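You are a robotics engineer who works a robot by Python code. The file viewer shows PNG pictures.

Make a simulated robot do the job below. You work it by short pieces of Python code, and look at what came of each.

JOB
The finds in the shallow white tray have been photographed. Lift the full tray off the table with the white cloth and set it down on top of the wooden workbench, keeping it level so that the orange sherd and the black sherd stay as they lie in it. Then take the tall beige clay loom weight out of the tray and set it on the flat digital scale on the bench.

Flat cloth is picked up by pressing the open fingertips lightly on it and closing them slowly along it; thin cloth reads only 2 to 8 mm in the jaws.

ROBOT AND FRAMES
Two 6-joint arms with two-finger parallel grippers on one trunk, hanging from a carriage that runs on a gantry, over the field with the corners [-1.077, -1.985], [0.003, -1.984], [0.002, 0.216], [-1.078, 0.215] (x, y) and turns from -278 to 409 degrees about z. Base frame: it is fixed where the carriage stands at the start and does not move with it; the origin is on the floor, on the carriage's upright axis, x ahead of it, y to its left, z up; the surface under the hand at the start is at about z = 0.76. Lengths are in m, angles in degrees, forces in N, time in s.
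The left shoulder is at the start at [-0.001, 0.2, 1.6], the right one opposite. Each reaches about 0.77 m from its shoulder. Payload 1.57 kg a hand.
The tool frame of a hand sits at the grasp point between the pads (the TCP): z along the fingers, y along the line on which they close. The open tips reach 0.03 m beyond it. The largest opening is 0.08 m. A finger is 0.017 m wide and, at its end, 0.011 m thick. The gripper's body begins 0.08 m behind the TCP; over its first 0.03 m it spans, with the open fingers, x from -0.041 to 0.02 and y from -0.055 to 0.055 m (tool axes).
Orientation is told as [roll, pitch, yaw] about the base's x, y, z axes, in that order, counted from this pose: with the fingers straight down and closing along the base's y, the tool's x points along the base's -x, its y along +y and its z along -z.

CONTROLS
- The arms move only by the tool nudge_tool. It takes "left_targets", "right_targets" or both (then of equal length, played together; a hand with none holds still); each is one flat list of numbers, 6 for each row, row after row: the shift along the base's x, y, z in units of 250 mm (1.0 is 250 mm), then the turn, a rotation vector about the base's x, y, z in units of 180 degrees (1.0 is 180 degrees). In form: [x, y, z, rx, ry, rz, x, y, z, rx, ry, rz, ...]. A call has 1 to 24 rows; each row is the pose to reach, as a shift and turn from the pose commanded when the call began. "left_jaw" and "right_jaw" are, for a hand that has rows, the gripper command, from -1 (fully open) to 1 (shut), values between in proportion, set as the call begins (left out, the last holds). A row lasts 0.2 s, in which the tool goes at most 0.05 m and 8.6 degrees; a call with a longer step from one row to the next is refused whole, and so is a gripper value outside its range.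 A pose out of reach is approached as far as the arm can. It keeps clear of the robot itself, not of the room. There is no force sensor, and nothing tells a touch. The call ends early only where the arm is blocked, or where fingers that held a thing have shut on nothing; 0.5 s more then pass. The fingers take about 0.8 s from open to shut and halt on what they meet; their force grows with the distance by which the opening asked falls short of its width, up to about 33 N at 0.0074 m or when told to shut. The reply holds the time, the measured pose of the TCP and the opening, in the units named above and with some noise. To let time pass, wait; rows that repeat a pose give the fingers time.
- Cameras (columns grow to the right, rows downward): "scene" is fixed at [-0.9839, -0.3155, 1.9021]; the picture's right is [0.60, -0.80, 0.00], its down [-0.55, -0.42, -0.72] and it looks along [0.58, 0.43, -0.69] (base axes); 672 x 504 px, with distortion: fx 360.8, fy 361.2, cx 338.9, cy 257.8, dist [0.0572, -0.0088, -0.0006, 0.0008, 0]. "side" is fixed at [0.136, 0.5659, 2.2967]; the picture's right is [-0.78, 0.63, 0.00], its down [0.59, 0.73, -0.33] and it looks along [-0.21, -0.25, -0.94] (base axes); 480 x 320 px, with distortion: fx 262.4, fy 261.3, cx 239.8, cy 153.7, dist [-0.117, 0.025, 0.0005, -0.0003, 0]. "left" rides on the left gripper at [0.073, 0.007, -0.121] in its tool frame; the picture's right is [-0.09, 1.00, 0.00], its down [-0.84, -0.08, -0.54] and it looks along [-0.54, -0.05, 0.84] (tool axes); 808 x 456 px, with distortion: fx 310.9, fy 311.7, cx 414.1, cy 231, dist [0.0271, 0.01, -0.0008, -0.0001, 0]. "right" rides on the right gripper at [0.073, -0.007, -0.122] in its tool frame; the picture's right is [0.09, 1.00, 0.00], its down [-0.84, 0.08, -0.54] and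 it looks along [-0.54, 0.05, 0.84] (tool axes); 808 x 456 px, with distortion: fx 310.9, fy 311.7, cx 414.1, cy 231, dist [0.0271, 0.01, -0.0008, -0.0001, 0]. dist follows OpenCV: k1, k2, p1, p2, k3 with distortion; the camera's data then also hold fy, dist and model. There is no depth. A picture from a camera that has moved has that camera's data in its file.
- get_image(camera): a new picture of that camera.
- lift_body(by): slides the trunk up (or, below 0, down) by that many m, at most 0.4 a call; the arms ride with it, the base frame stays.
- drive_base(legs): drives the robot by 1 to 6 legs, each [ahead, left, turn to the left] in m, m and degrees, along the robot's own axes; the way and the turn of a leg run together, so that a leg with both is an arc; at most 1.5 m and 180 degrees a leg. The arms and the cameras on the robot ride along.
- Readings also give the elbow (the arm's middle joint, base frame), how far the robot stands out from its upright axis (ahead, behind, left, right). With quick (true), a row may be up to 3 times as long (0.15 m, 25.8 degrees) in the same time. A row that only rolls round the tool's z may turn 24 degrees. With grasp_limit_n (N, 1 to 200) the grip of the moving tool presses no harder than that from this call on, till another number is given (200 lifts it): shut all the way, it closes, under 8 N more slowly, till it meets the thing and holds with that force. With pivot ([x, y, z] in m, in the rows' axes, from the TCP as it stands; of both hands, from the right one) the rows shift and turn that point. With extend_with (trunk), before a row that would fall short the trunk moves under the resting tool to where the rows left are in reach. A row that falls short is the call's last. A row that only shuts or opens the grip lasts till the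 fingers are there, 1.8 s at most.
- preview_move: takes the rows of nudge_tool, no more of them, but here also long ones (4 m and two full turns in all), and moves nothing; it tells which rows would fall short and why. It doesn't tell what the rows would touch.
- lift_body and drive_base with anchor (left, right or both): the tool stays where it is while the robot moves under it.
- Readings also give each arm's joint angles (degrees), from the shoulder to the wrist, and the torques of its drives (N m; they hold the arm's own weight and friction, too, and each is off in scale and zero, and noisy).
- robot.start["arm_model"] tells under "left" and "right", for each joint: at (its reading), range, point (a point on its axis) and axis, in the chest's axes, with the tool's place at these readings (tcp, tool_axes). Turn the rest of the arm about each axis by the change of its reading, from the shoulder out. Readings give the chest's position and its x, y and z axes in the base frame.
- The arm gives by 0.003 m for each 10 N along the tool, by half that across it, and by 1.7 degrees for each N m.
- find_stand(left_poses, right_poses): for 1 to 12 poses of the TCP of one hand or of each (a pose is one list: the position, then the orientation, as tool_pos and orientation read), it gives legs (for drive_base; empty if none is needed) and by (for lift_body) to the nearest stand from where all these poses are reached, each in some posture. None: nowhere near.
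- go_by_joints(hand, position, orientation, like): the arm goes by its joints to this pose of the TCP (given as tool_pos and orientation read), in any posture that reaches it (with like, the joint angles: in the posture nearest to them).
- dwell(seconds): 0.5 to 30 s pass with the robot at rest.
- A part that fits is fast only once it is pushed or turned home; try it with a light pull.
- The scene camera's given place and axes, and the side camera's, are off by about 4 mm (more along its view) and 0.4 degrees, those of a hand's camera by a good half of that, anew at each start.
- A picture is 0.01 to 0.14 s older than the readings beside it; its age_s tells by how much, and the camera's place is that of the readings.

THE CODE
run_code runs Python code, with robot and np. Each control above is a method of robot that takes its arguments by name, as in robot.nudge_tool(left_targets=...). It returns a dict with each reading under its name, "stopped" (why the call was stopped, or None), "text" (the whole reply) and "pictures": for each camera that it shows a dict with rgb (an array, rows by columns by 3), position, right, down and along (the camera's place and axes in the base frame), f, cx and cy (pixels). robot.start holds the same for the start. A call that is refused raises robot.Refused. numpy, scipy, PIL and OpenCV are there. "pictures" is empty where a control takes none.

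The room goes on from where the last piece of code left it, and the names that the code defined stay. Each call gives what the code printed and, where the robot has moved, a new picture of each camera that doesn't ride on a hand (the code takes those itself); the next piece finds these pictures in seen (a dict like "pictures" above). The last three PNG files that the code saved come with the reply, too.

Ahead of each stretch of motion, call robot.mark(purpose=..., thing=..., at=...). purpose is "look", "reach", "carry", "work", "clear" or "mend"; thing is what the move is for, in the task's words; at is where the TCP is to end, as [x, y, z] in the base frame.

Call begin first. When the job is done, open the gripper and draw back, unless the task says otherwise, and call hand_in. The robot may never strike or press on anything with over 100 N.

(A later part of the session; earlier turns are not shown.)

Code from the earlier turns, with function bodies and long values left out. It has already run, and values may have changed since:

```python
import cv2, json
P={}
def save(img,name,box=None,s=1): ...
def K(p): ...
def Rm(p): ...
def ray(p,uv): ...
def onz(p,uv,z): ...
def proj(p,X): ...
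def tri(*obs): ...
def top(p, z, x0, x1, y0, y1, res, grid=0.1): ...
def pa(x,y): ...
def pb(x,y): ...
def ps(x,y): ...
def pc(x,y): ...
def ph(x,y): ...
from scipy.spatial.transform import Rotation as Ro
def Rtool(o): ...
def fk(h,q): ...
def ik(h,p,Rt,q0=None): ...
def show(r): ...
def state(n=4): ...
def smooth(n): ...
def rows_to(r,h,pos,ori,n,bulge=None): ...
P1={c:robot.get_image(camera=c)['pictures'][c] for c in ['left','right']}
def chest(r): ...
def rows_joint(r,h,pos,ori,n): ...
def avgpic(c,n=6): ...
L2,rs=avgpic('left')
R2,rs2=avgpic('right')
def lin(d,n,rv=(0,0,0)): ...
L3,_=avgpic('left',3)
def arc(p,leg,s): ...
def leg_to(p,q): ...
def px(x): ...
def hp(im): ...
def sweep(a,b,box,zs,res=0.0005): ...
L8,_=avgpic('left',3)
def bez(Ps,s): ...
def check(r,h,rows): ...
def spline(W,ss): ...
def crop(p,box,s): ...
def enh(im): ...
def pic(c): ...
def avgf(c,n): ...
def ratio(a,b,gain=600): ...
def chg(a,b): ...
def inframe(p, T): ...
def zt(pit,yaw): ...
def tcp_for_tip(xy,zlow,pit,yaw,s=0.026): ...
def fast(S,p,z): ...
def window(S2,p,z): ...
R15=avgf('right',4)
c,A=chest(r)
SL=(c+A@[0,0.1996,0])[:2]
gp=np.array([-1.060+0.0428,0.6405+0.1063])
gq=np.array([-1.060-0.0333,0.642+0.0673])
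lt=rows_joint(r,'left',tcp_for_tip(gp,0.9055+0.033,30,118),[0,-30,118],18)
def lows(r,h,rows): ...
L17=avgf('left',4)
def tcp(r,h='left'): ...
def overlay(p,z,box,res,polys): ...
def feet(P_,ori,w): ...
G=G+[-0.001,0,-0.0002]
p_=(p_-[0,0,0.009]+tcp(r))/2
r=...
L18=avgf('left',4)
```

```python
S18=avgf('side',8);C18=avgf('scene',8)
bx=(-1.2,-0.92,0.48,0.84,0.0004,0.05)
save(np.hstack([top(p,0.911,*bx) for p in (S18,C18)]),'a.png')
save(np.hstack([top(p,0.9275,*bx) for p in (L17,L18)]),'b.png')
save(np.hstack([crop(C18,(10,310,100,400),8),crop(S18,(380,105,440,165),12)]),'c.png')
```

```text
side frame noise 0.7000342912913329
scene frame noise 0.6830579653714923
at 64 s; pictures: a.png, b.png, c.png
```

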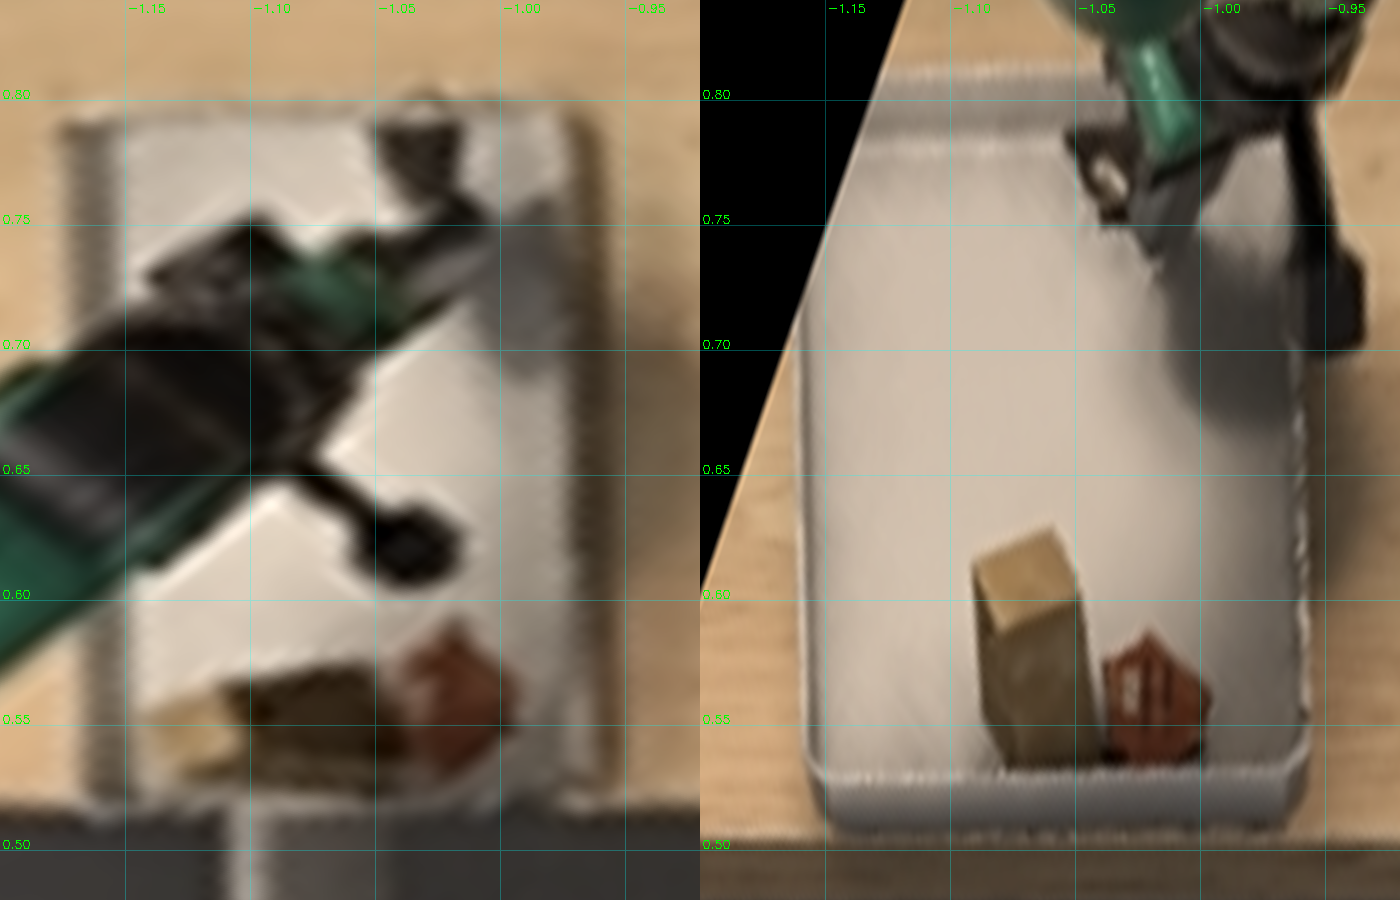

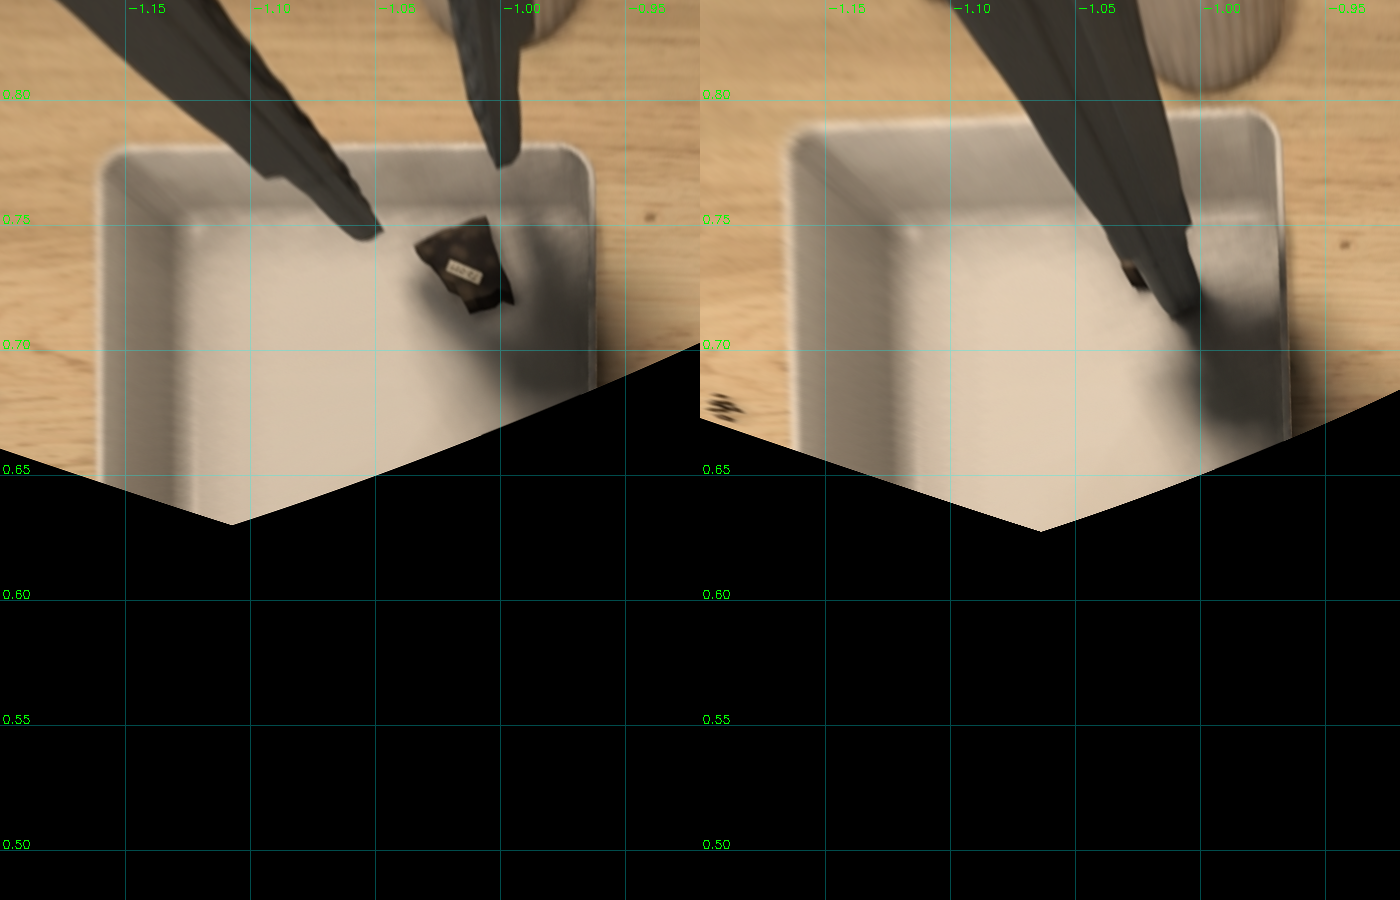

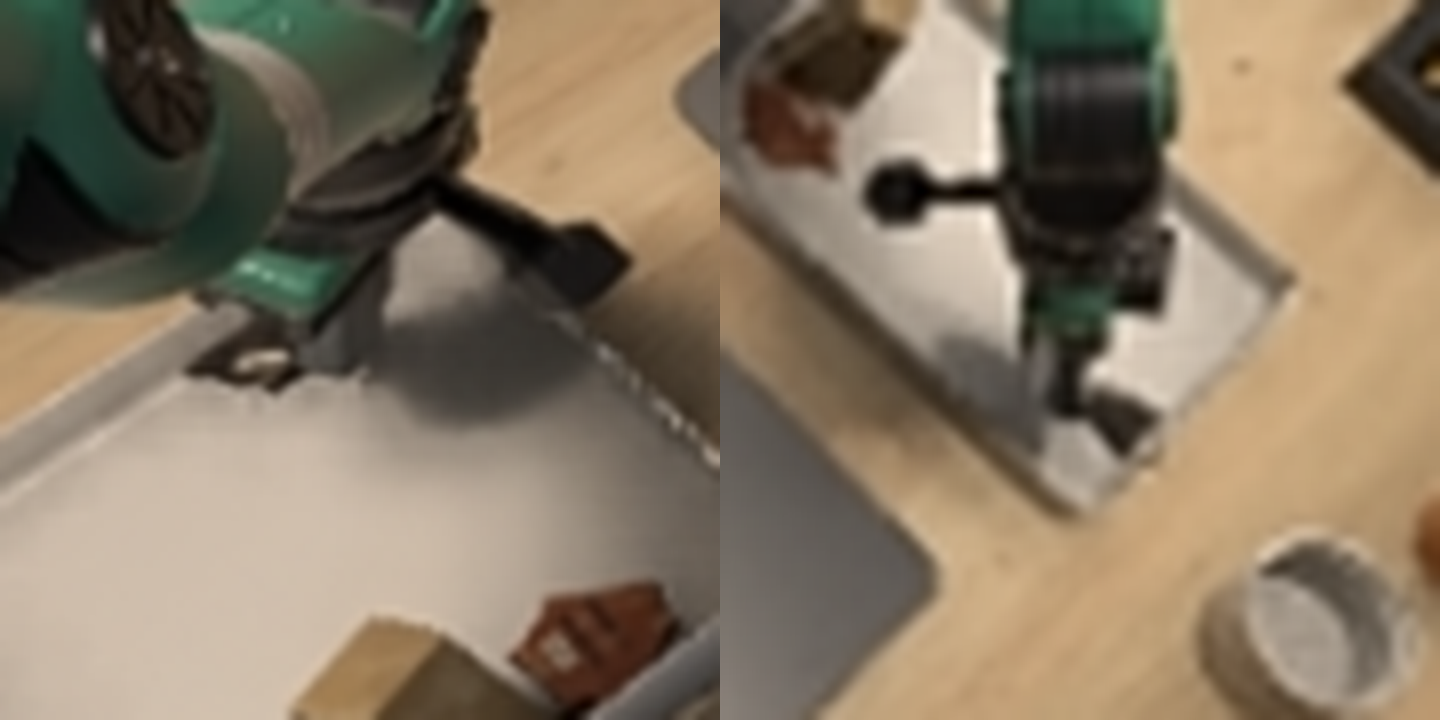

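```python
def window2(S2,p,z,j4=20,j6=-54.7):
    ok=[cz for cz in np.arange(1.3,1.637,0.001) if (lambda o:o is not None and o[0]>j4 and o[1]>j6)(fast(np.r_[S2,cz],p,z))]
    return (float(round(min(ok),3)),float(round(max(ok),3))) if ok else None
for S2 in (SL,np.array([-1.06,0.385]),np.array([-1.05,0.405]),np.array([-1.1,0.405])):
    print(S2)
    for pit in (0,4,8,12,15,18):
        print('  ',pit,[window2(S2,tcp_for_tip(xy,0.905,pit,yaw),zt(pit,yaw)) for xy,yaw in (((-1.035,0.772),97),((-1.094,0.724),52),((-1.02,0.55),90))])
for n,a,b in [('A',(667,245),None),('B',(583,247),None),('Cbot',(585,167),None),('Dbot',(645,174),None)]: print(n,onz(L17,ph(*a),0.904 if 'bot' in n else 0.9115))
g=np.clip((L17['rgbf']/255)**0.5*300,0,255).astype(np.uint8);q=dict(L17);q['rgb']=g
g2=np.clip((L8['rgb']/255)**0.6*280,0,255).astype(np.uint8);q2=dict(L8);q2['rgb']=g2
save(np.hstack([crop(q,(370,95,470,195),7),crop(q2,(280,180,380,280),7)]),'a.png')
save(np.hstack([crop(L2,(0,190,140,330),6),crop(P['right'],(668,160,808,300),6)]),'b.png')
```

```text
[-1.0978  0.3475]
   0 [None, None, (1.625, 1.636)]
   4 [None, (1.557, 1.56), (1.616, 1.636)]
   8 [(1.524, 1.526), (1.561, 1.571), (1.604, 1.636)]
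   12 [(1.529, 1.541), (1.561, 1.579), (1.589, 1.636)]
   15 [(1.528, 1.55), (1.56, 1.583), (1.576, 1.636)]
   18 [(1.525, 1.557), (1.556, 1.587), (1.562, 1.636)]
[-1.06   0.385]
   0 [None, (1.577, 1.579), (1.628, 1.636)]
   4 [(1.55, 1.552), (1.581, 1.589), (1.615, 1.636)]
   8 [(1.555, 1.567), (1.581, 1.597), (1.598, 1.636)]
   12 [(1.554, 1.578), (1.579, 1.602), (1.577, 1.636)]
   15 [(1.549, 1.585), (1.576, 1.605), (1.56, 1.636)]
   18 [(1.542, 1.591), (1.573, 1.606), (1.542, 1.636)]
[-1.05   0.405]
   0 [None, (1.588, 1.594), (1.627, 1.636)]
   4 [(1.565, 1.571), (1.59, 1.602), (1.612, 1.636)]
   8 [(1.567, 1.584), (1.589, 1.609), (1.593, 1.636)]
   12 [(1.563, 1.594), (1.587, 1.613), (1.57, 1.636)]
   15 [(1.557, 1.6), (1.584, 1.615), (1.551, 1.636)]
   18 [(1.548, 1.605), (1.58, 1.616), (1.532, 1.636)]
[-1.1    0.405]
   0 [None, (1.59, 1.596), (1.628, 1.636)]
   4 [(1.561, 1.566), (1.592, 1.606), (1.616, 1.636)]
   8 [(1.564, 1.579), (1.59, 1.613), (1.602, 1.636)]
   12 [(1.561, 1.589), (1.585, 1.619), (1.587, 1.636)]
   15 [(1.556, 1.595), (1.58, 1.622), (1.577, 1.636)]
   18 [(1.549, 1.6), (1.575, 1.623), (1.568, 1.636)]
A [-1.0446  0.7575  0.9115]
B [-1.012   0.7711  0.9115]
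Cbot [-1.0013  0.7379  0.904 ]
Dbot [-1.0229  0.733   0.904 ]
at 64 s; pictures: a.png, b.png
```

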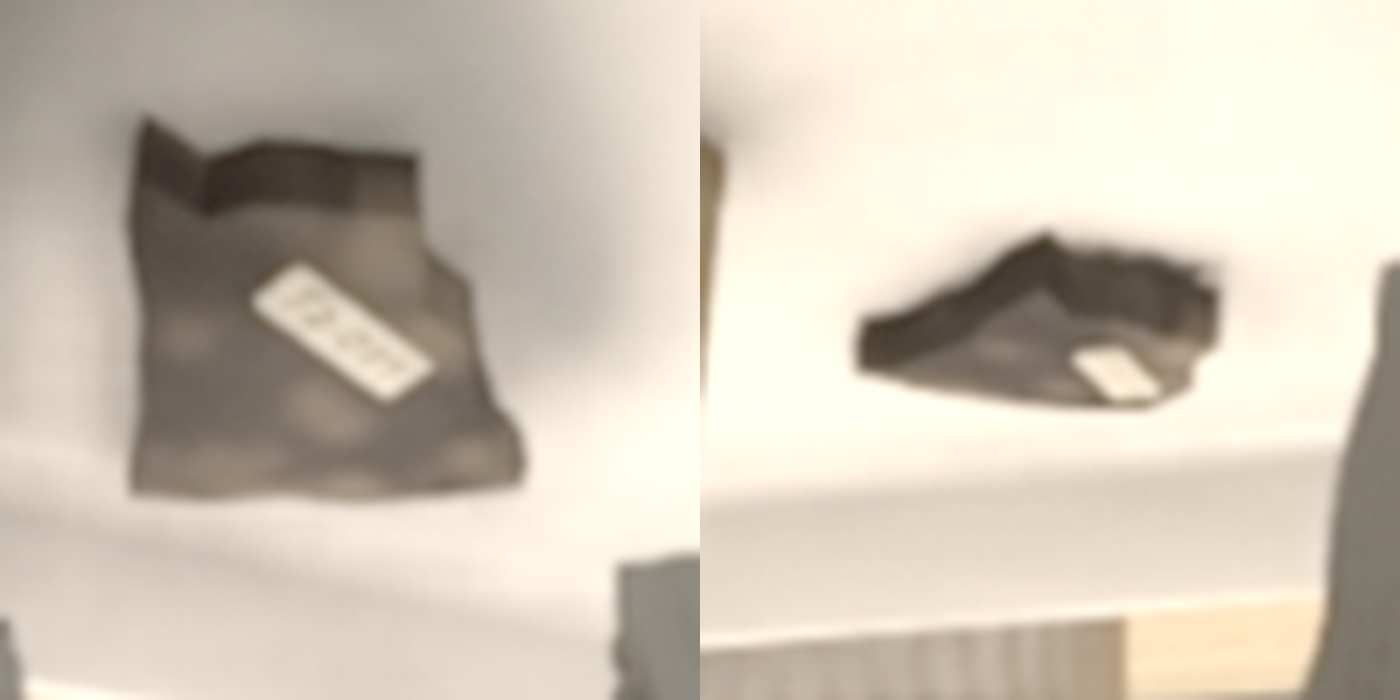

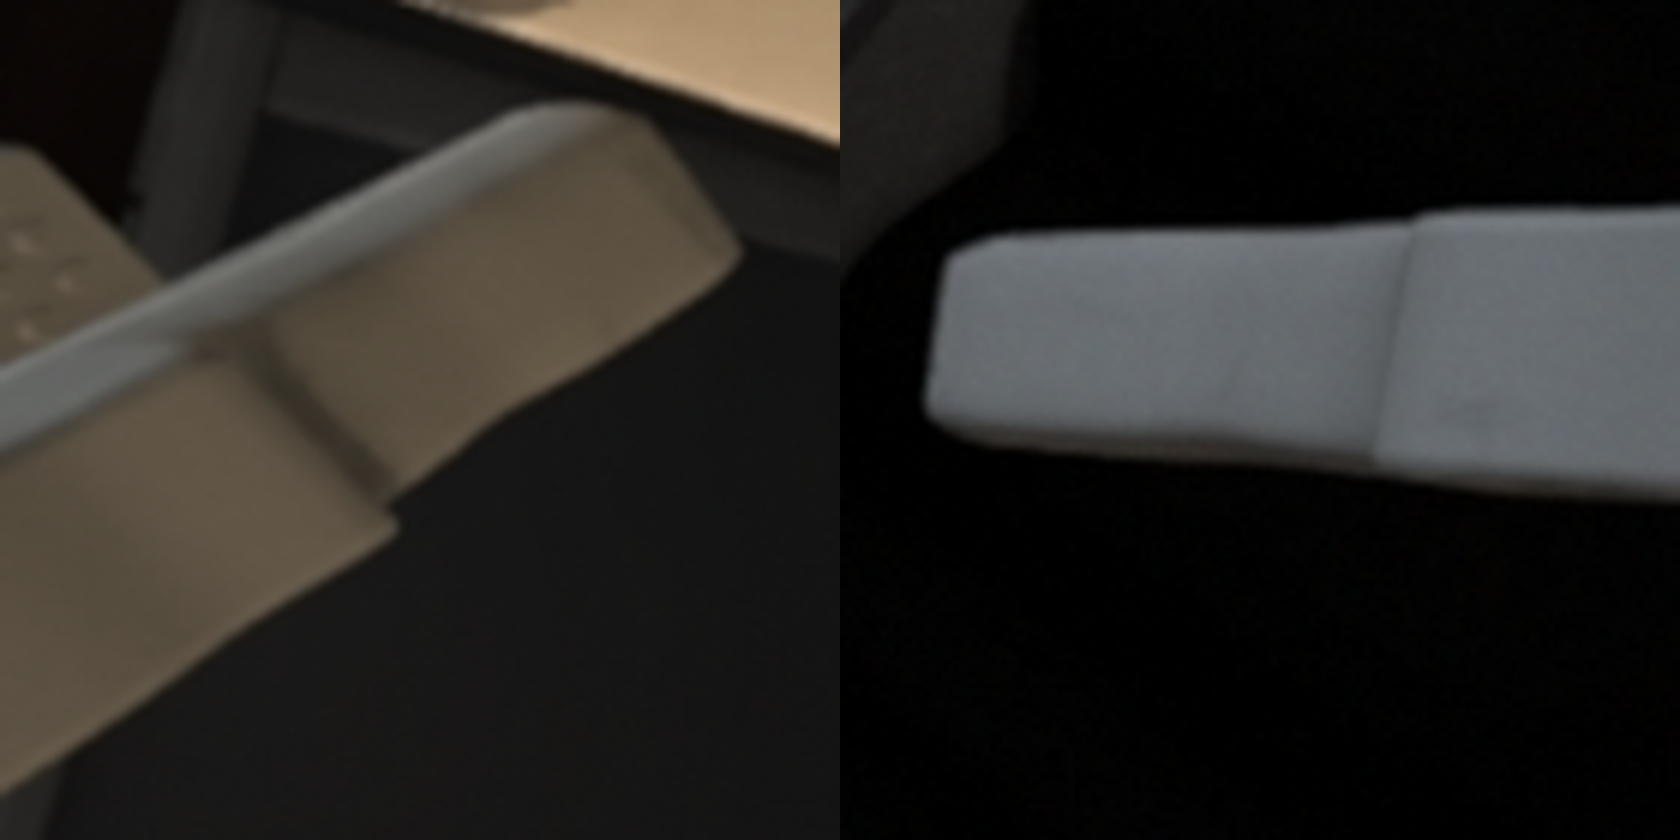

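```python
from scipy.spatial.transform import Slerp
def rows_path(r,h,pts,oris):
    p0=tcp(r,h);Rr=Rtool(r[h+'_orientation']);out=[]
    for p,Rt in zip(pts,oris): out+=list((np.array(p)-p0)/.25)+list(Ro.from_matrix(Rt@Rr.T).as_rotvec()/np.pi)
    return [float(v) for v in out]
def slerp(o0,o1,ks): return Slerp([0,1],Ro.from_matrix([Rtool(o0),Rtool(o1)]))(np.clip(ks,0,1)).as_matrix()
o0=r['left_orientation'];tip0=tcp(r)+Rtool(o0)[:,2]*0.03
o1=[0,-11,94];tip1=np.array([-1.038,0.777,0.9345])
ss=smooth(11);Rs=slerp(o0,o1,ss**1.6)
tips=[bez([tip0,tip0+[0.002,-0.005,0.026],tip0+[0,0.005,0.026],tip1],s) for s in ss]
lt=rows_path(r,'left',[t-Rt[:,2]*0.03 for t,Rt in zip(tips,Rs)],Rs)
check(r,'left',lt);print(np.array(tips))
pv=robot.preview_move(left_targets=lt)['text'];print(pv)
if pv.startswith('every'):
    robot.mark(purpose='mend',thing='black sherd',at=[-1.038,0.771,0.936])
    r=robot.nudge_tool(left_targets=lt,left_jaw=-0.35)
    print(r['stopped'],r['t'],tcp(r),r['left_orientation'],r['left_joint angles'],r['left_width'])
    L19=avgf('left',4)
    save(L19['rgb'],'l.png',s=1.5)
    save(np.hstack([overlay(L19,z,(-1.11,-0.97,0.70,0.84),0.0002,feet(tcp(r),r['left_orientation'],r['left_width'])) for z in (0.9115,0.9275)]),'a.png')
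```

```text
left [-1.012  0.737  0.939] [ 19.1  21.7   0.   34.8 -35.8 -43.4  77.1] 0.0
left [-1.012  0.737  0.943] [ 19.2  20.    0.   39.4 -33.6 -45.7  73.8] 0.0
left [-1.012  0.737  0.949] [ 19.9  18.3   0.   44.5 -30.5 -48.2  68.8] 0.0
left [-1.013  0.738  0.955] [ 21.1  17.3   0.   48.6 -26.7 -50.4  62.3] 0.0
left [-1.015  0.741  0.959] [ 23.1  17.2   0.   51.2 -22.3 -52.2  54.4] 0.0
left [-1.018  0.745  0.962] [ 25.6  18.1   0.   51.7 -17.6 -53.6  45.6] 0.0
left [-1.022  0.752  0.964] [ 28.4  20.3   0.   49.9 -12.9 -54.5  36.6] 0.0
left [-1.027  0.759  0.965] [ 31.1  23.4   0.   45.8  -8.8 -54.9  28.2] 0.0
left [-1.032  0.765  0.965] [ 33.3  27.3   0.   39.7  -5.7 -54.4  21.3] 0.0
left [-1.036  0.77   0.965] [ 34.8  31.1   0.   33.   -3.7 -52.9  16.6] 0.0
left [-1.037  0.772  0.965] [ 35.3  33.    0.   29.5  -3.  -51.7  14.9] 0.0
[[-1.0192  0.7497  0.9117]
 [-1.0189  0.7491  0.9161]
 [-1.0187  0.7488  0.9217]
 [-1.019   0.7495  0.927 ]
 [-1.02    0.7517  0.931 ]
 [-1.0221  0.7555  0.9336]
 [-1.0253  0.7605  0.9347]
 [-1.0294  0.7662  0.935 ]
 [-1.0335  0.7715  0.9348]
 [-1.0367  0.7755  0.9346]
 [-1.038   0.777   0.9345]]
every row is in reach
None 66.5 [-1.0383  0.7718  0.964 ] [0.3, -10.9, 94.1] [35.1, 33.3, 0.0, 28.9, -3.5, -51.7, 15.6] 0.0542
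left frame noise 5.700599195541622
at 66 s; pictures: scene, side, l.png, a.png
```

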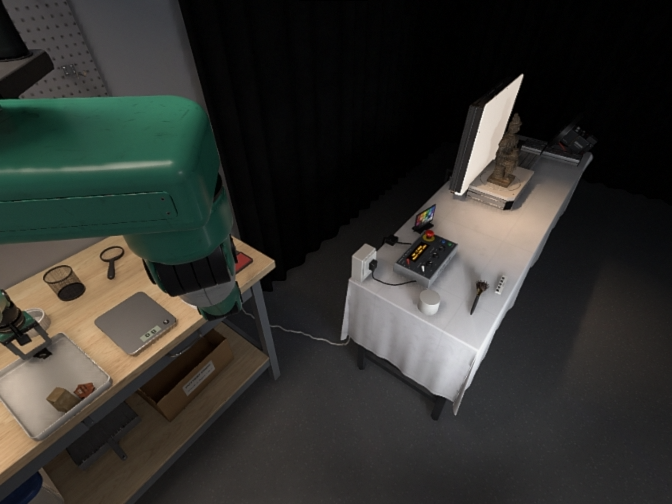

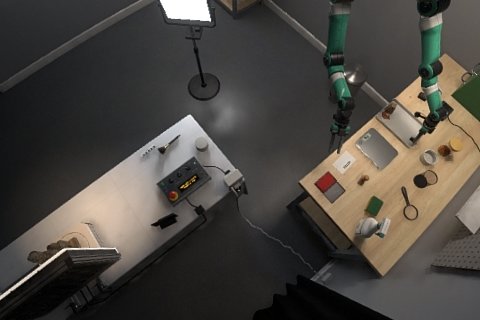

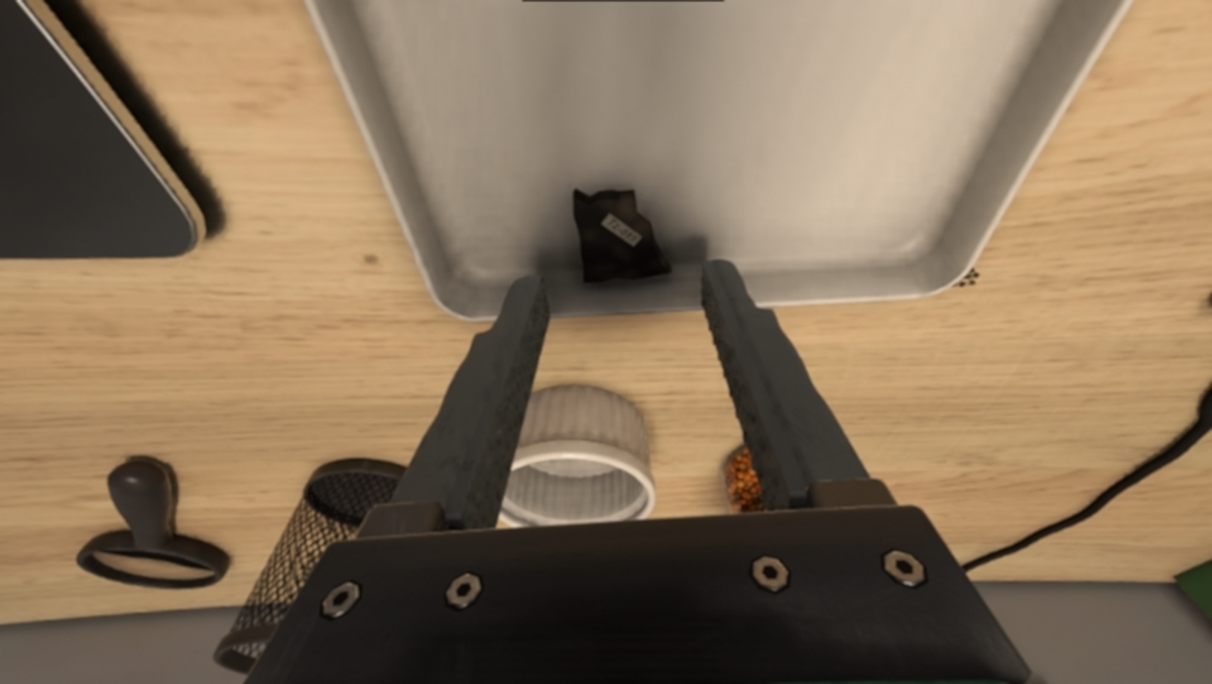

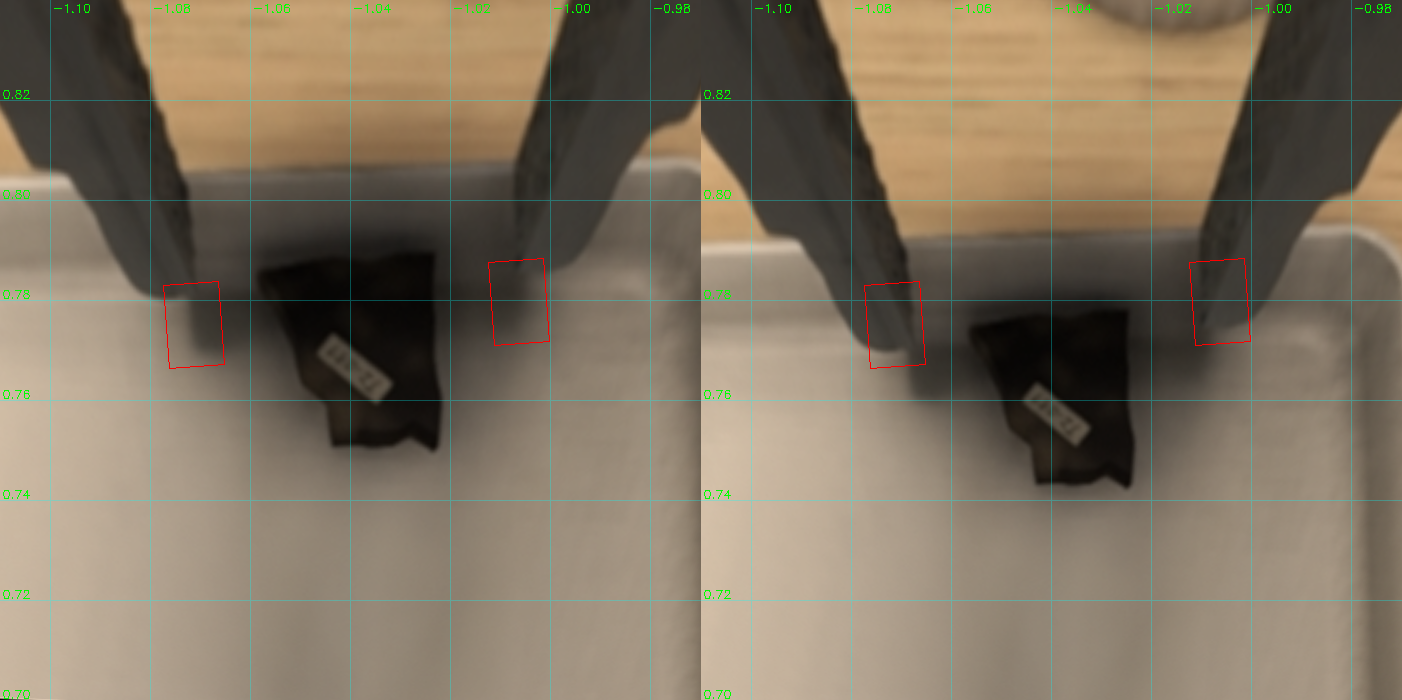

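```python
robot.mark(purpose='mend',thing='black sherd',at=[-1.038,0.772,0.936])
r=robot.lift_body(by=-0.028)
print(r['stopped'],r['t'],tcp(r),r['left_orientation'],r['left_joint angles'],r['left_joint torques'])
L20=avgf('left',3)
r=robot.nudge_tool(left_targets=[0]*6,left_jaw=0.325,grasp_limit_n=3)
print(r['stopped'],r['t'],tcp(r),r['left_orientation'],r['left_width'],r['left_joint torques'])
L21=avgf('left',3)
def bright(p):
    q=dict(p);q['rgb']=np.clip((p['rgbf']/255)**0.6*290,0,255).astype(np.uint8);return q
save(np.hstack([crop(bright(p),(320,100,510,280),4) for p in (L20,L21)]),'l.png')
save(np.hstack([overlay(bright(p),0.9115,(-1.11,-0.97,0.70,0.84),0.0002,[]) for p in (L20,L21)]),'a.png')
```

```text
None 67.6 [-1.0384  0.7714  0.9358] [0.3, -10.9, 94.1] [35.2, 32.9, 0.0, 29.9, -3.4, -52.3, 15.4] [0.37, 11.09, -0.03, 3.82, -0.02, 0.24, 0.03]
left frame noise 7.199217278571468
None 69.1 [-1.0385  0.7714  0.9358] [0.3, -10.9, 94.1] 0.0357 [0.33, 10.51, 0.01, 4.09, 0.0, 0.18, 0.02]
left frame noise 2.000192092451405
at 69 s; pictures: scene, side, l.png, a.png
```

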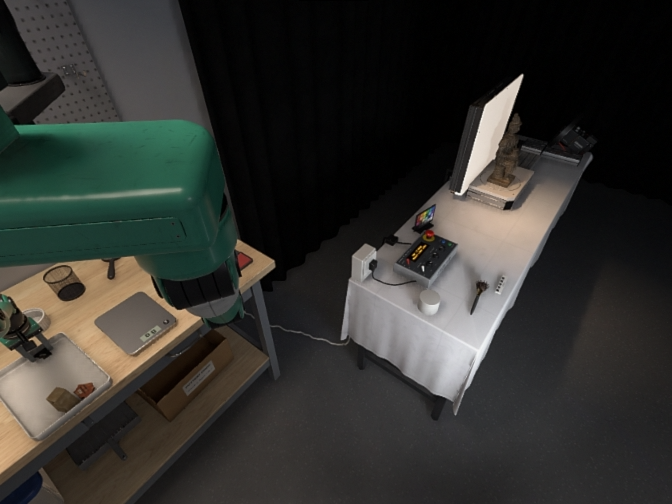

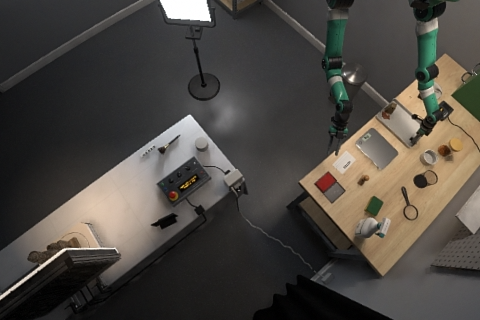

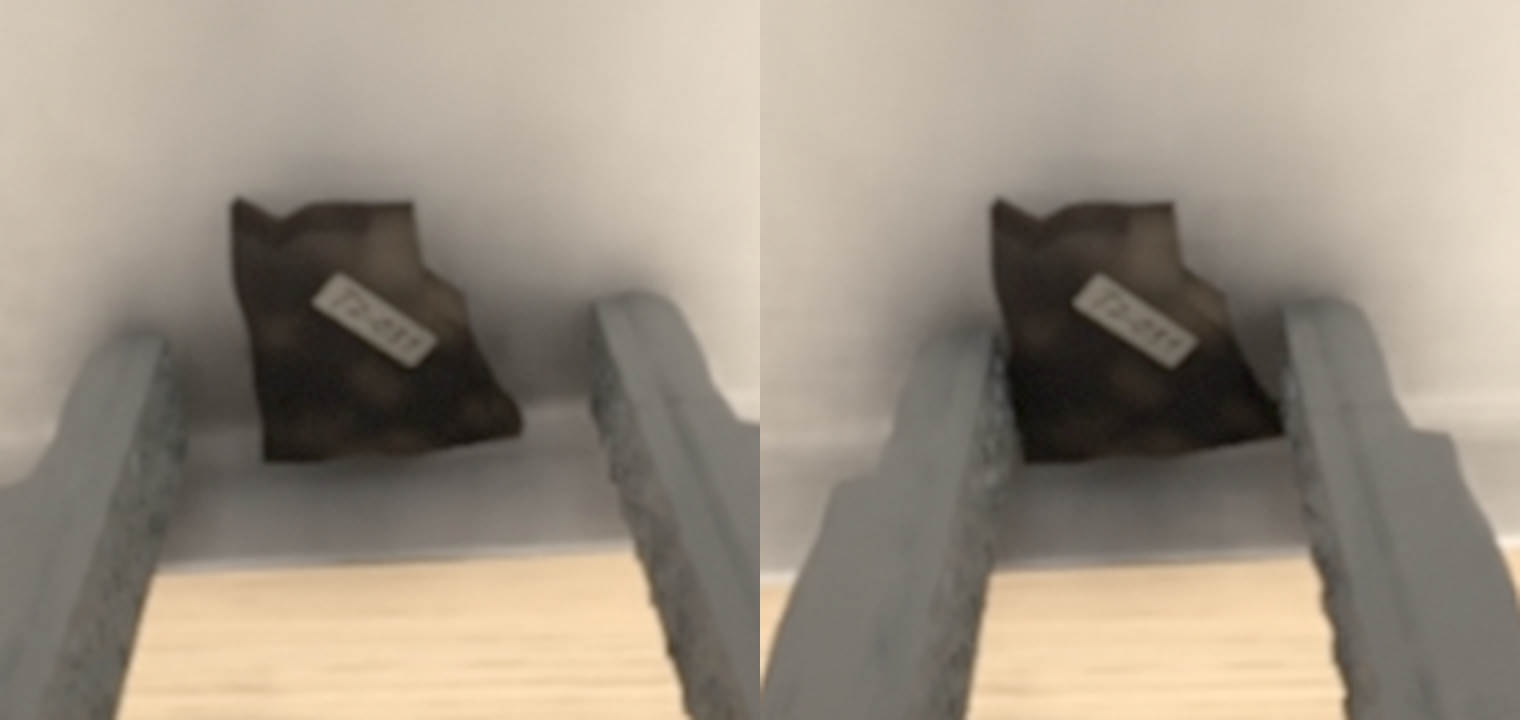

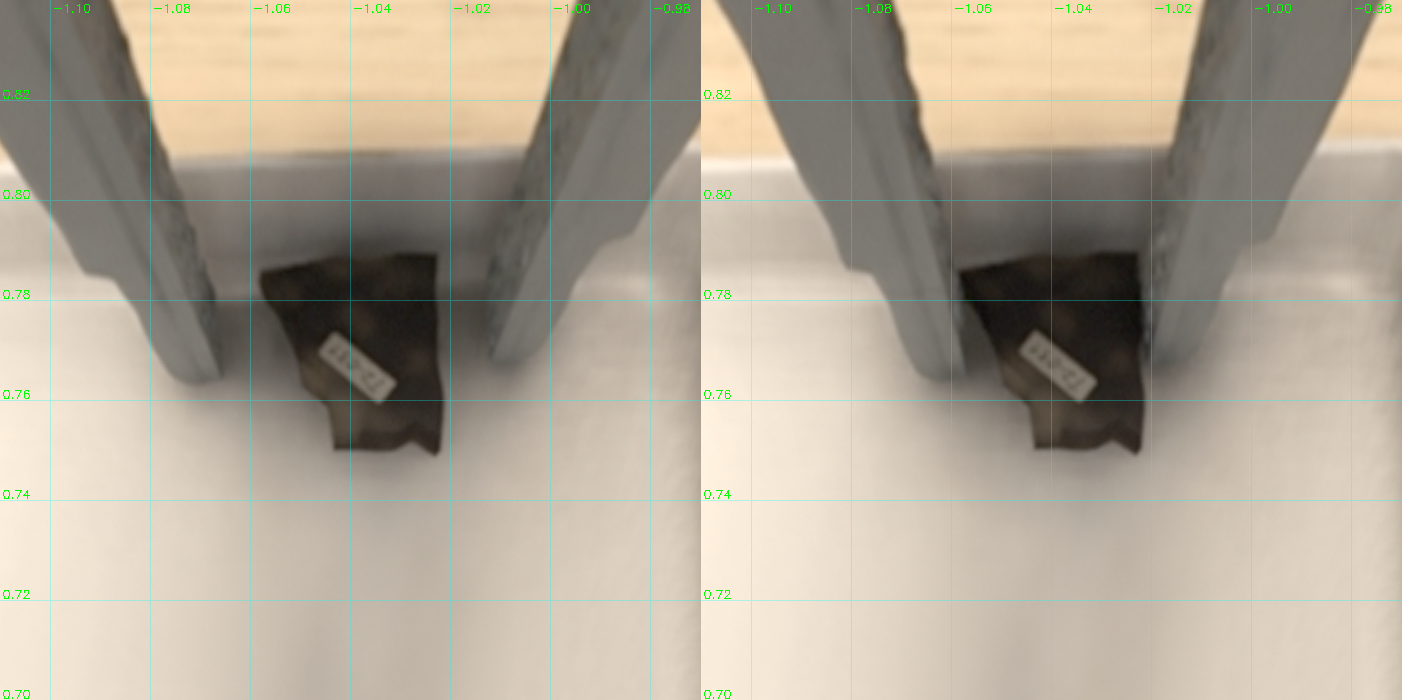

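```python
pg=tcp(r);og=r['left_orientation']
robot.mark(purpose='mend',thing='black sherd',at=[-1.09,0.725,0.936])
r=robot.lift_body(by=0.01)
print(r['stopped'],r['t'],tcp(r),r['left_orientation'],r['left_width'])
L22=avgf('left',3);C22=avgf('scene',6)
save(np.hstack([crop(bright(p),(320,100,510,280),4) for p in (L21,L22)]),'l.png')
T0=(0.6025,-0.1685,0.76,0.2);T2=(-1.0615,0.6515,0.8995,91.6)
rim=[([(-.1003,-.1415),(.1003,-.1415),(.1003,.1415),(-.1003,.1415)],(255,0,0))]
bx=(-0.115,0.115,-0.155,0.155)
save(np.vstack([np.hstack([overlay(inframe(p,T0),0.028,bx,0.0005,rim) for p in (P1['right'],L2,R2)]),np.hstack([overlay(inframe(p,T2),0.028,bx,0.0005,rim) for p in (L19,L21,C22)])]),'a.png')
bx=(-0.07,0.01,0.03,0.11)
save(np.hstack([overlay(inframe(p,T0),0.0135,bx,0.0002,[])[:400,:400] for p in (P['right'],P1['right'],L2,L3)]),'b.png')
```

```text
None 70.1 [-1.0383  0.7714  0.9456] [0.3, -10.9, 94.1] 0.0357
left frame noise 3.427090427274457
scene frame noise 0.655036289249842
at 70 s; pictures: scene, side, l.png, a.png, b.png
```

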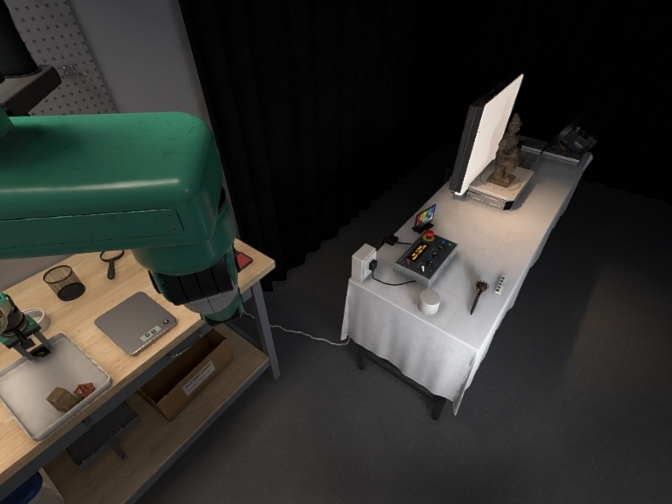

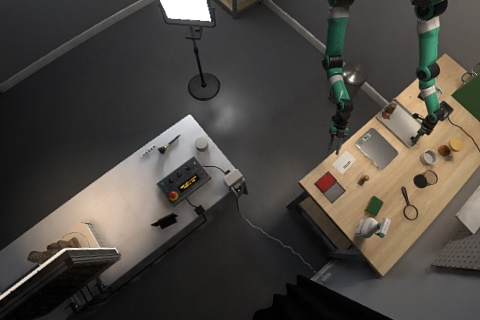

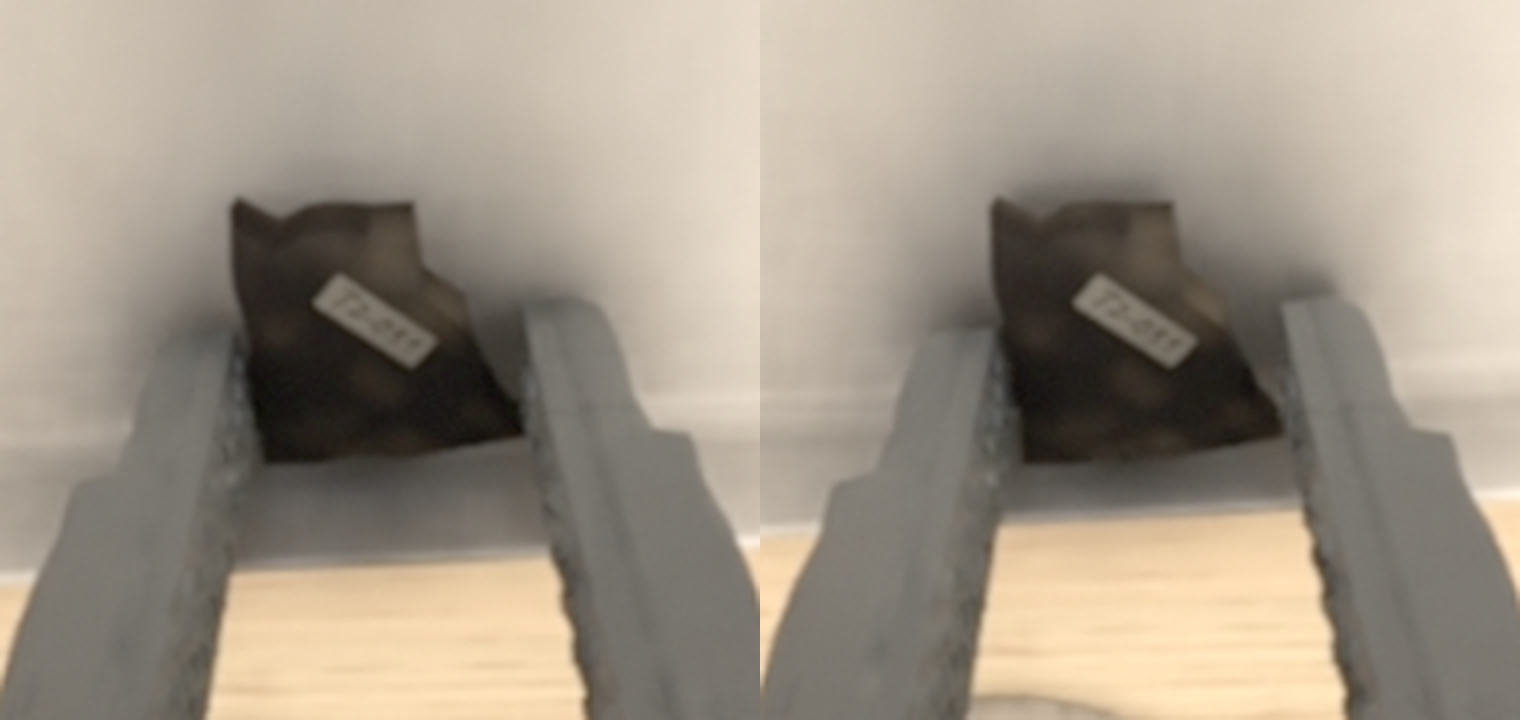

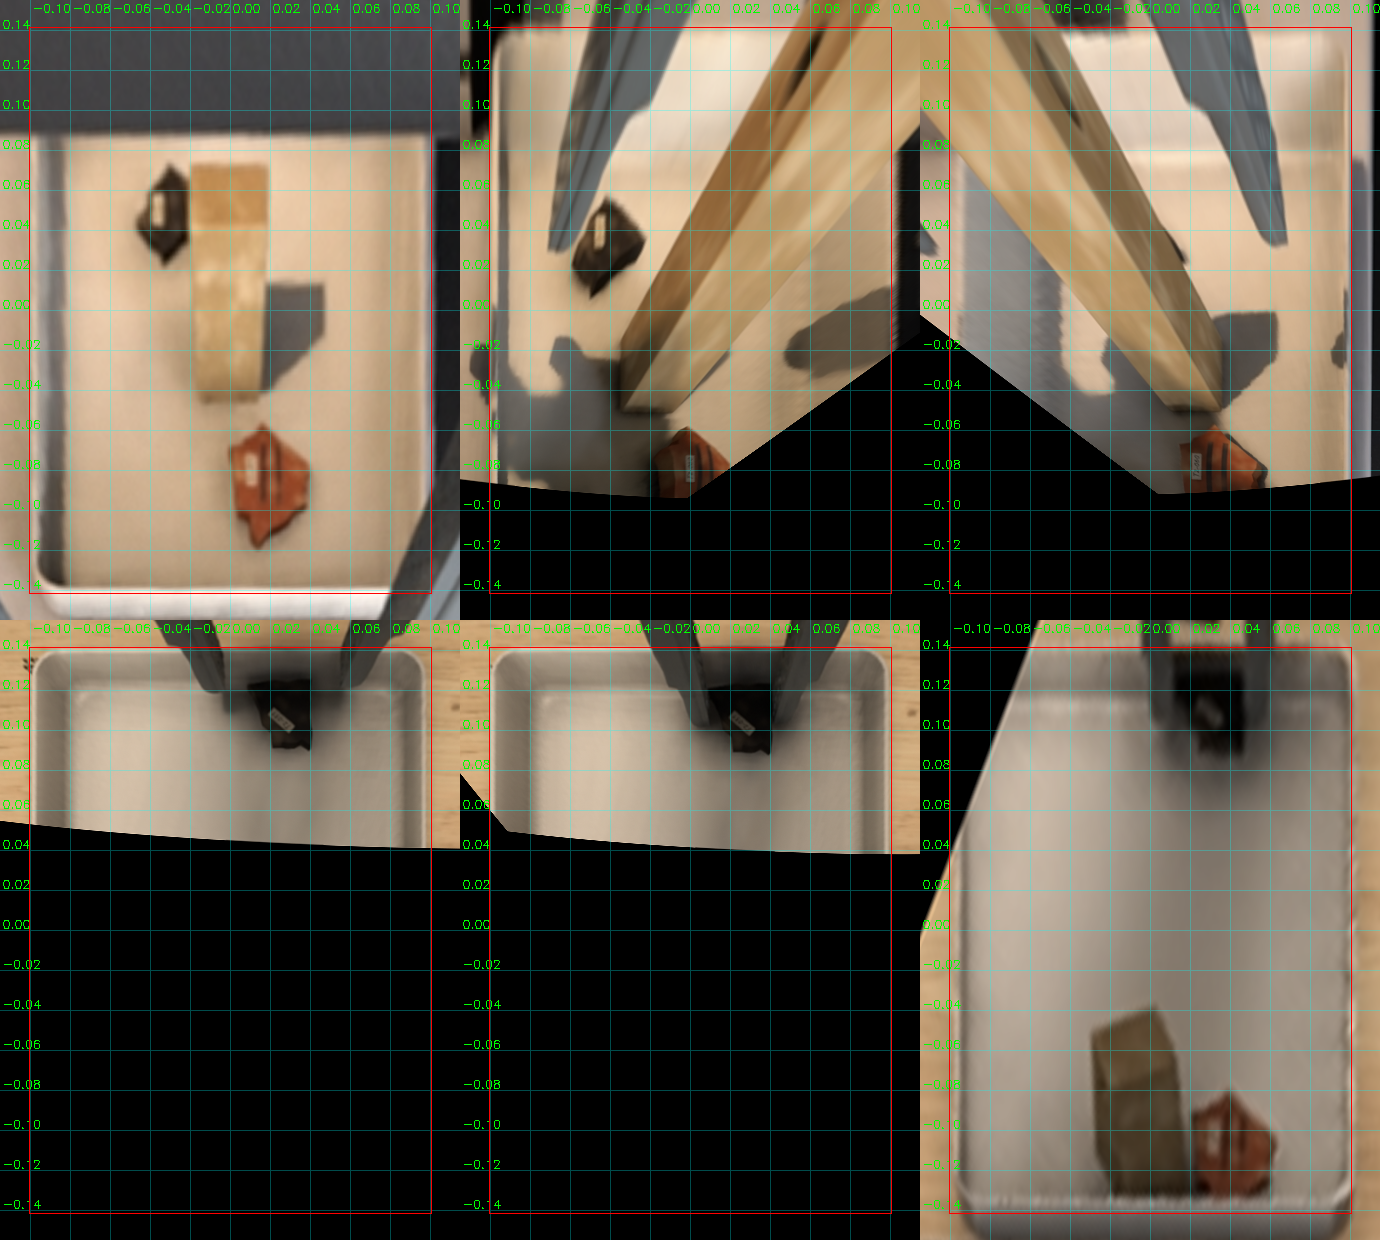

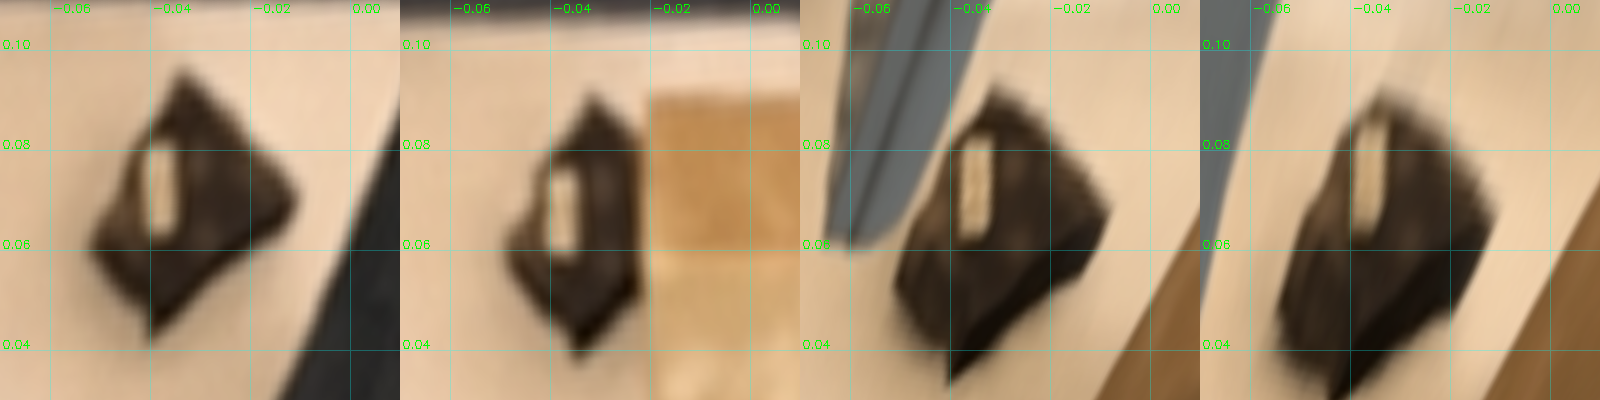

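```python
T2=(-1.0622,0.6515,0.8995,91.6)
PB=np.array([-1.0962,0.7239,0.9357]);oB=[0.3,-10.9,43.6]
print(window2(SL,PB,zt(10.9,43.6)))
robot.mark(purpose='mend',thing='black sherd',at=[float(v) for v in PB])
r=robot.lift_body(by=0.029)
print(r['stopped'],r['t'],tcp(r),r['chest position'],r['left_width'])
p0=tcp(r);ss=smooth(14)
pts=[p0+(PB-p0)*np.array([k,k,s]) for s,k in zip(ss,1-(1-ss)**1.3)]
lt=rows_path(r,'left',pts,slerp(r['left_orientation'],oB,1-(1-ss)**1.3))
check(r,'left',lt)
pv=robot.preview_move(left_targets=lt)['text'];print(pv)
if pv.startswith('every') and r['left_width']>0.033:
    r=robot.nudge_tool(left_targets=lt)
    print(r['stopped'],r['t'],tcp(r),r['left_orientation'],r['left_joint angles'],r['left_width'],r['left_joint torques'])
    L23=avgf('left',3);C23=avgf('scene',4)
    save(L23['rgb'],'l.png',s=1.5)
    bx=(-0.115,0.115,-0.155,0.155)
    save(np.hstack([overlay(inframe(p,T2),z,bx,0.0004,rim) for p,z in ((L23,0.028),(L23,0.0145),(C23,0.0145))]),'a.png')
```

```text
(1.56, 1.571)
None 71.3 [-1.0374  0.7717  0.9756] [-0.9562, 0.2082, 1.5697] 0.0357
left [-1.039  0.771  0.975] [ 35.4  32.5   0.   30.5  -3.2 -52.4  14.1] 0.0
left [-1.042  0.769  0.973] [ 36.1  31.3   0.   32.3  -2.4 -53.   10.3] 0.0
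left [-1.047  0.765  0.971] [ 37.2  29.9   0.   34.5  -1.2 -53.5   4.6] 0.0
left [-1.053  0.76   0.968] [ 38.6  28.4   0.   36.4   0.3 -53.8  -2.5] 0.0
left [-1.059  0.755  0.964] [ 40.1  27.1   0.   37.7   2.  -54.  -10.6] 0.0
left [-1.066  0.749  0.96 ] [ 41.8  26.1   0.   38.2   3.7 -53.9 -19.1] 0.0
left [-1.073  0.744  0.955] [ 43.5  25.6   0.   38.    5.4 -53.7 -27.5] 0.0
left [-1.079  0.739  0.951] [ 45.2  25.4   0.   37.    6.9 -53.2 -35.5] 0.0
left [-1.085  0.734  0.947] [ 46.6  25.6   0.   35.4   8.2 -52.6 -42.6] 0.0
left [-1.09   0.73   0.943] [ 47.7  26.2   0.   33.3   9.3 -51.7 -48.6] 0.0
left [-1.093  0.727  0.94 ] [ 48.6  26.9   0.   30.9  10.1 -50.6 -53.1] 0.0
left [-1.095  0.726  0.938] [ 49.2  27.7   0.   28.5  10.7 -49.5 -56.2] 0.0
left [-1.096  0.725  0.936] [ 49.5  28.5   0.   26.5  11.1 -48.4 -57.9] 0.0
left [-1.097  0.724  0.936] [ 49.5  28.8   0.   25.6  11.3 -47.9 -58.3] 0.0
every row is in reach
None 74.7 [-1.0963  0.7246  0.9355] [-0.1, -11.1, 43.7] [49.7, 29.4, 0.0, 24.3, 11.9, -47.4, -58.8] 0.0358 [0.7, 9.2, 0.02, 2.8, -0.04, 0.22, -0.04]
left frame noise 2.654462824723931
scene frame noise 0.5960633316014821
at 75 s; pictures: scene, side, l.png, a.png
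```

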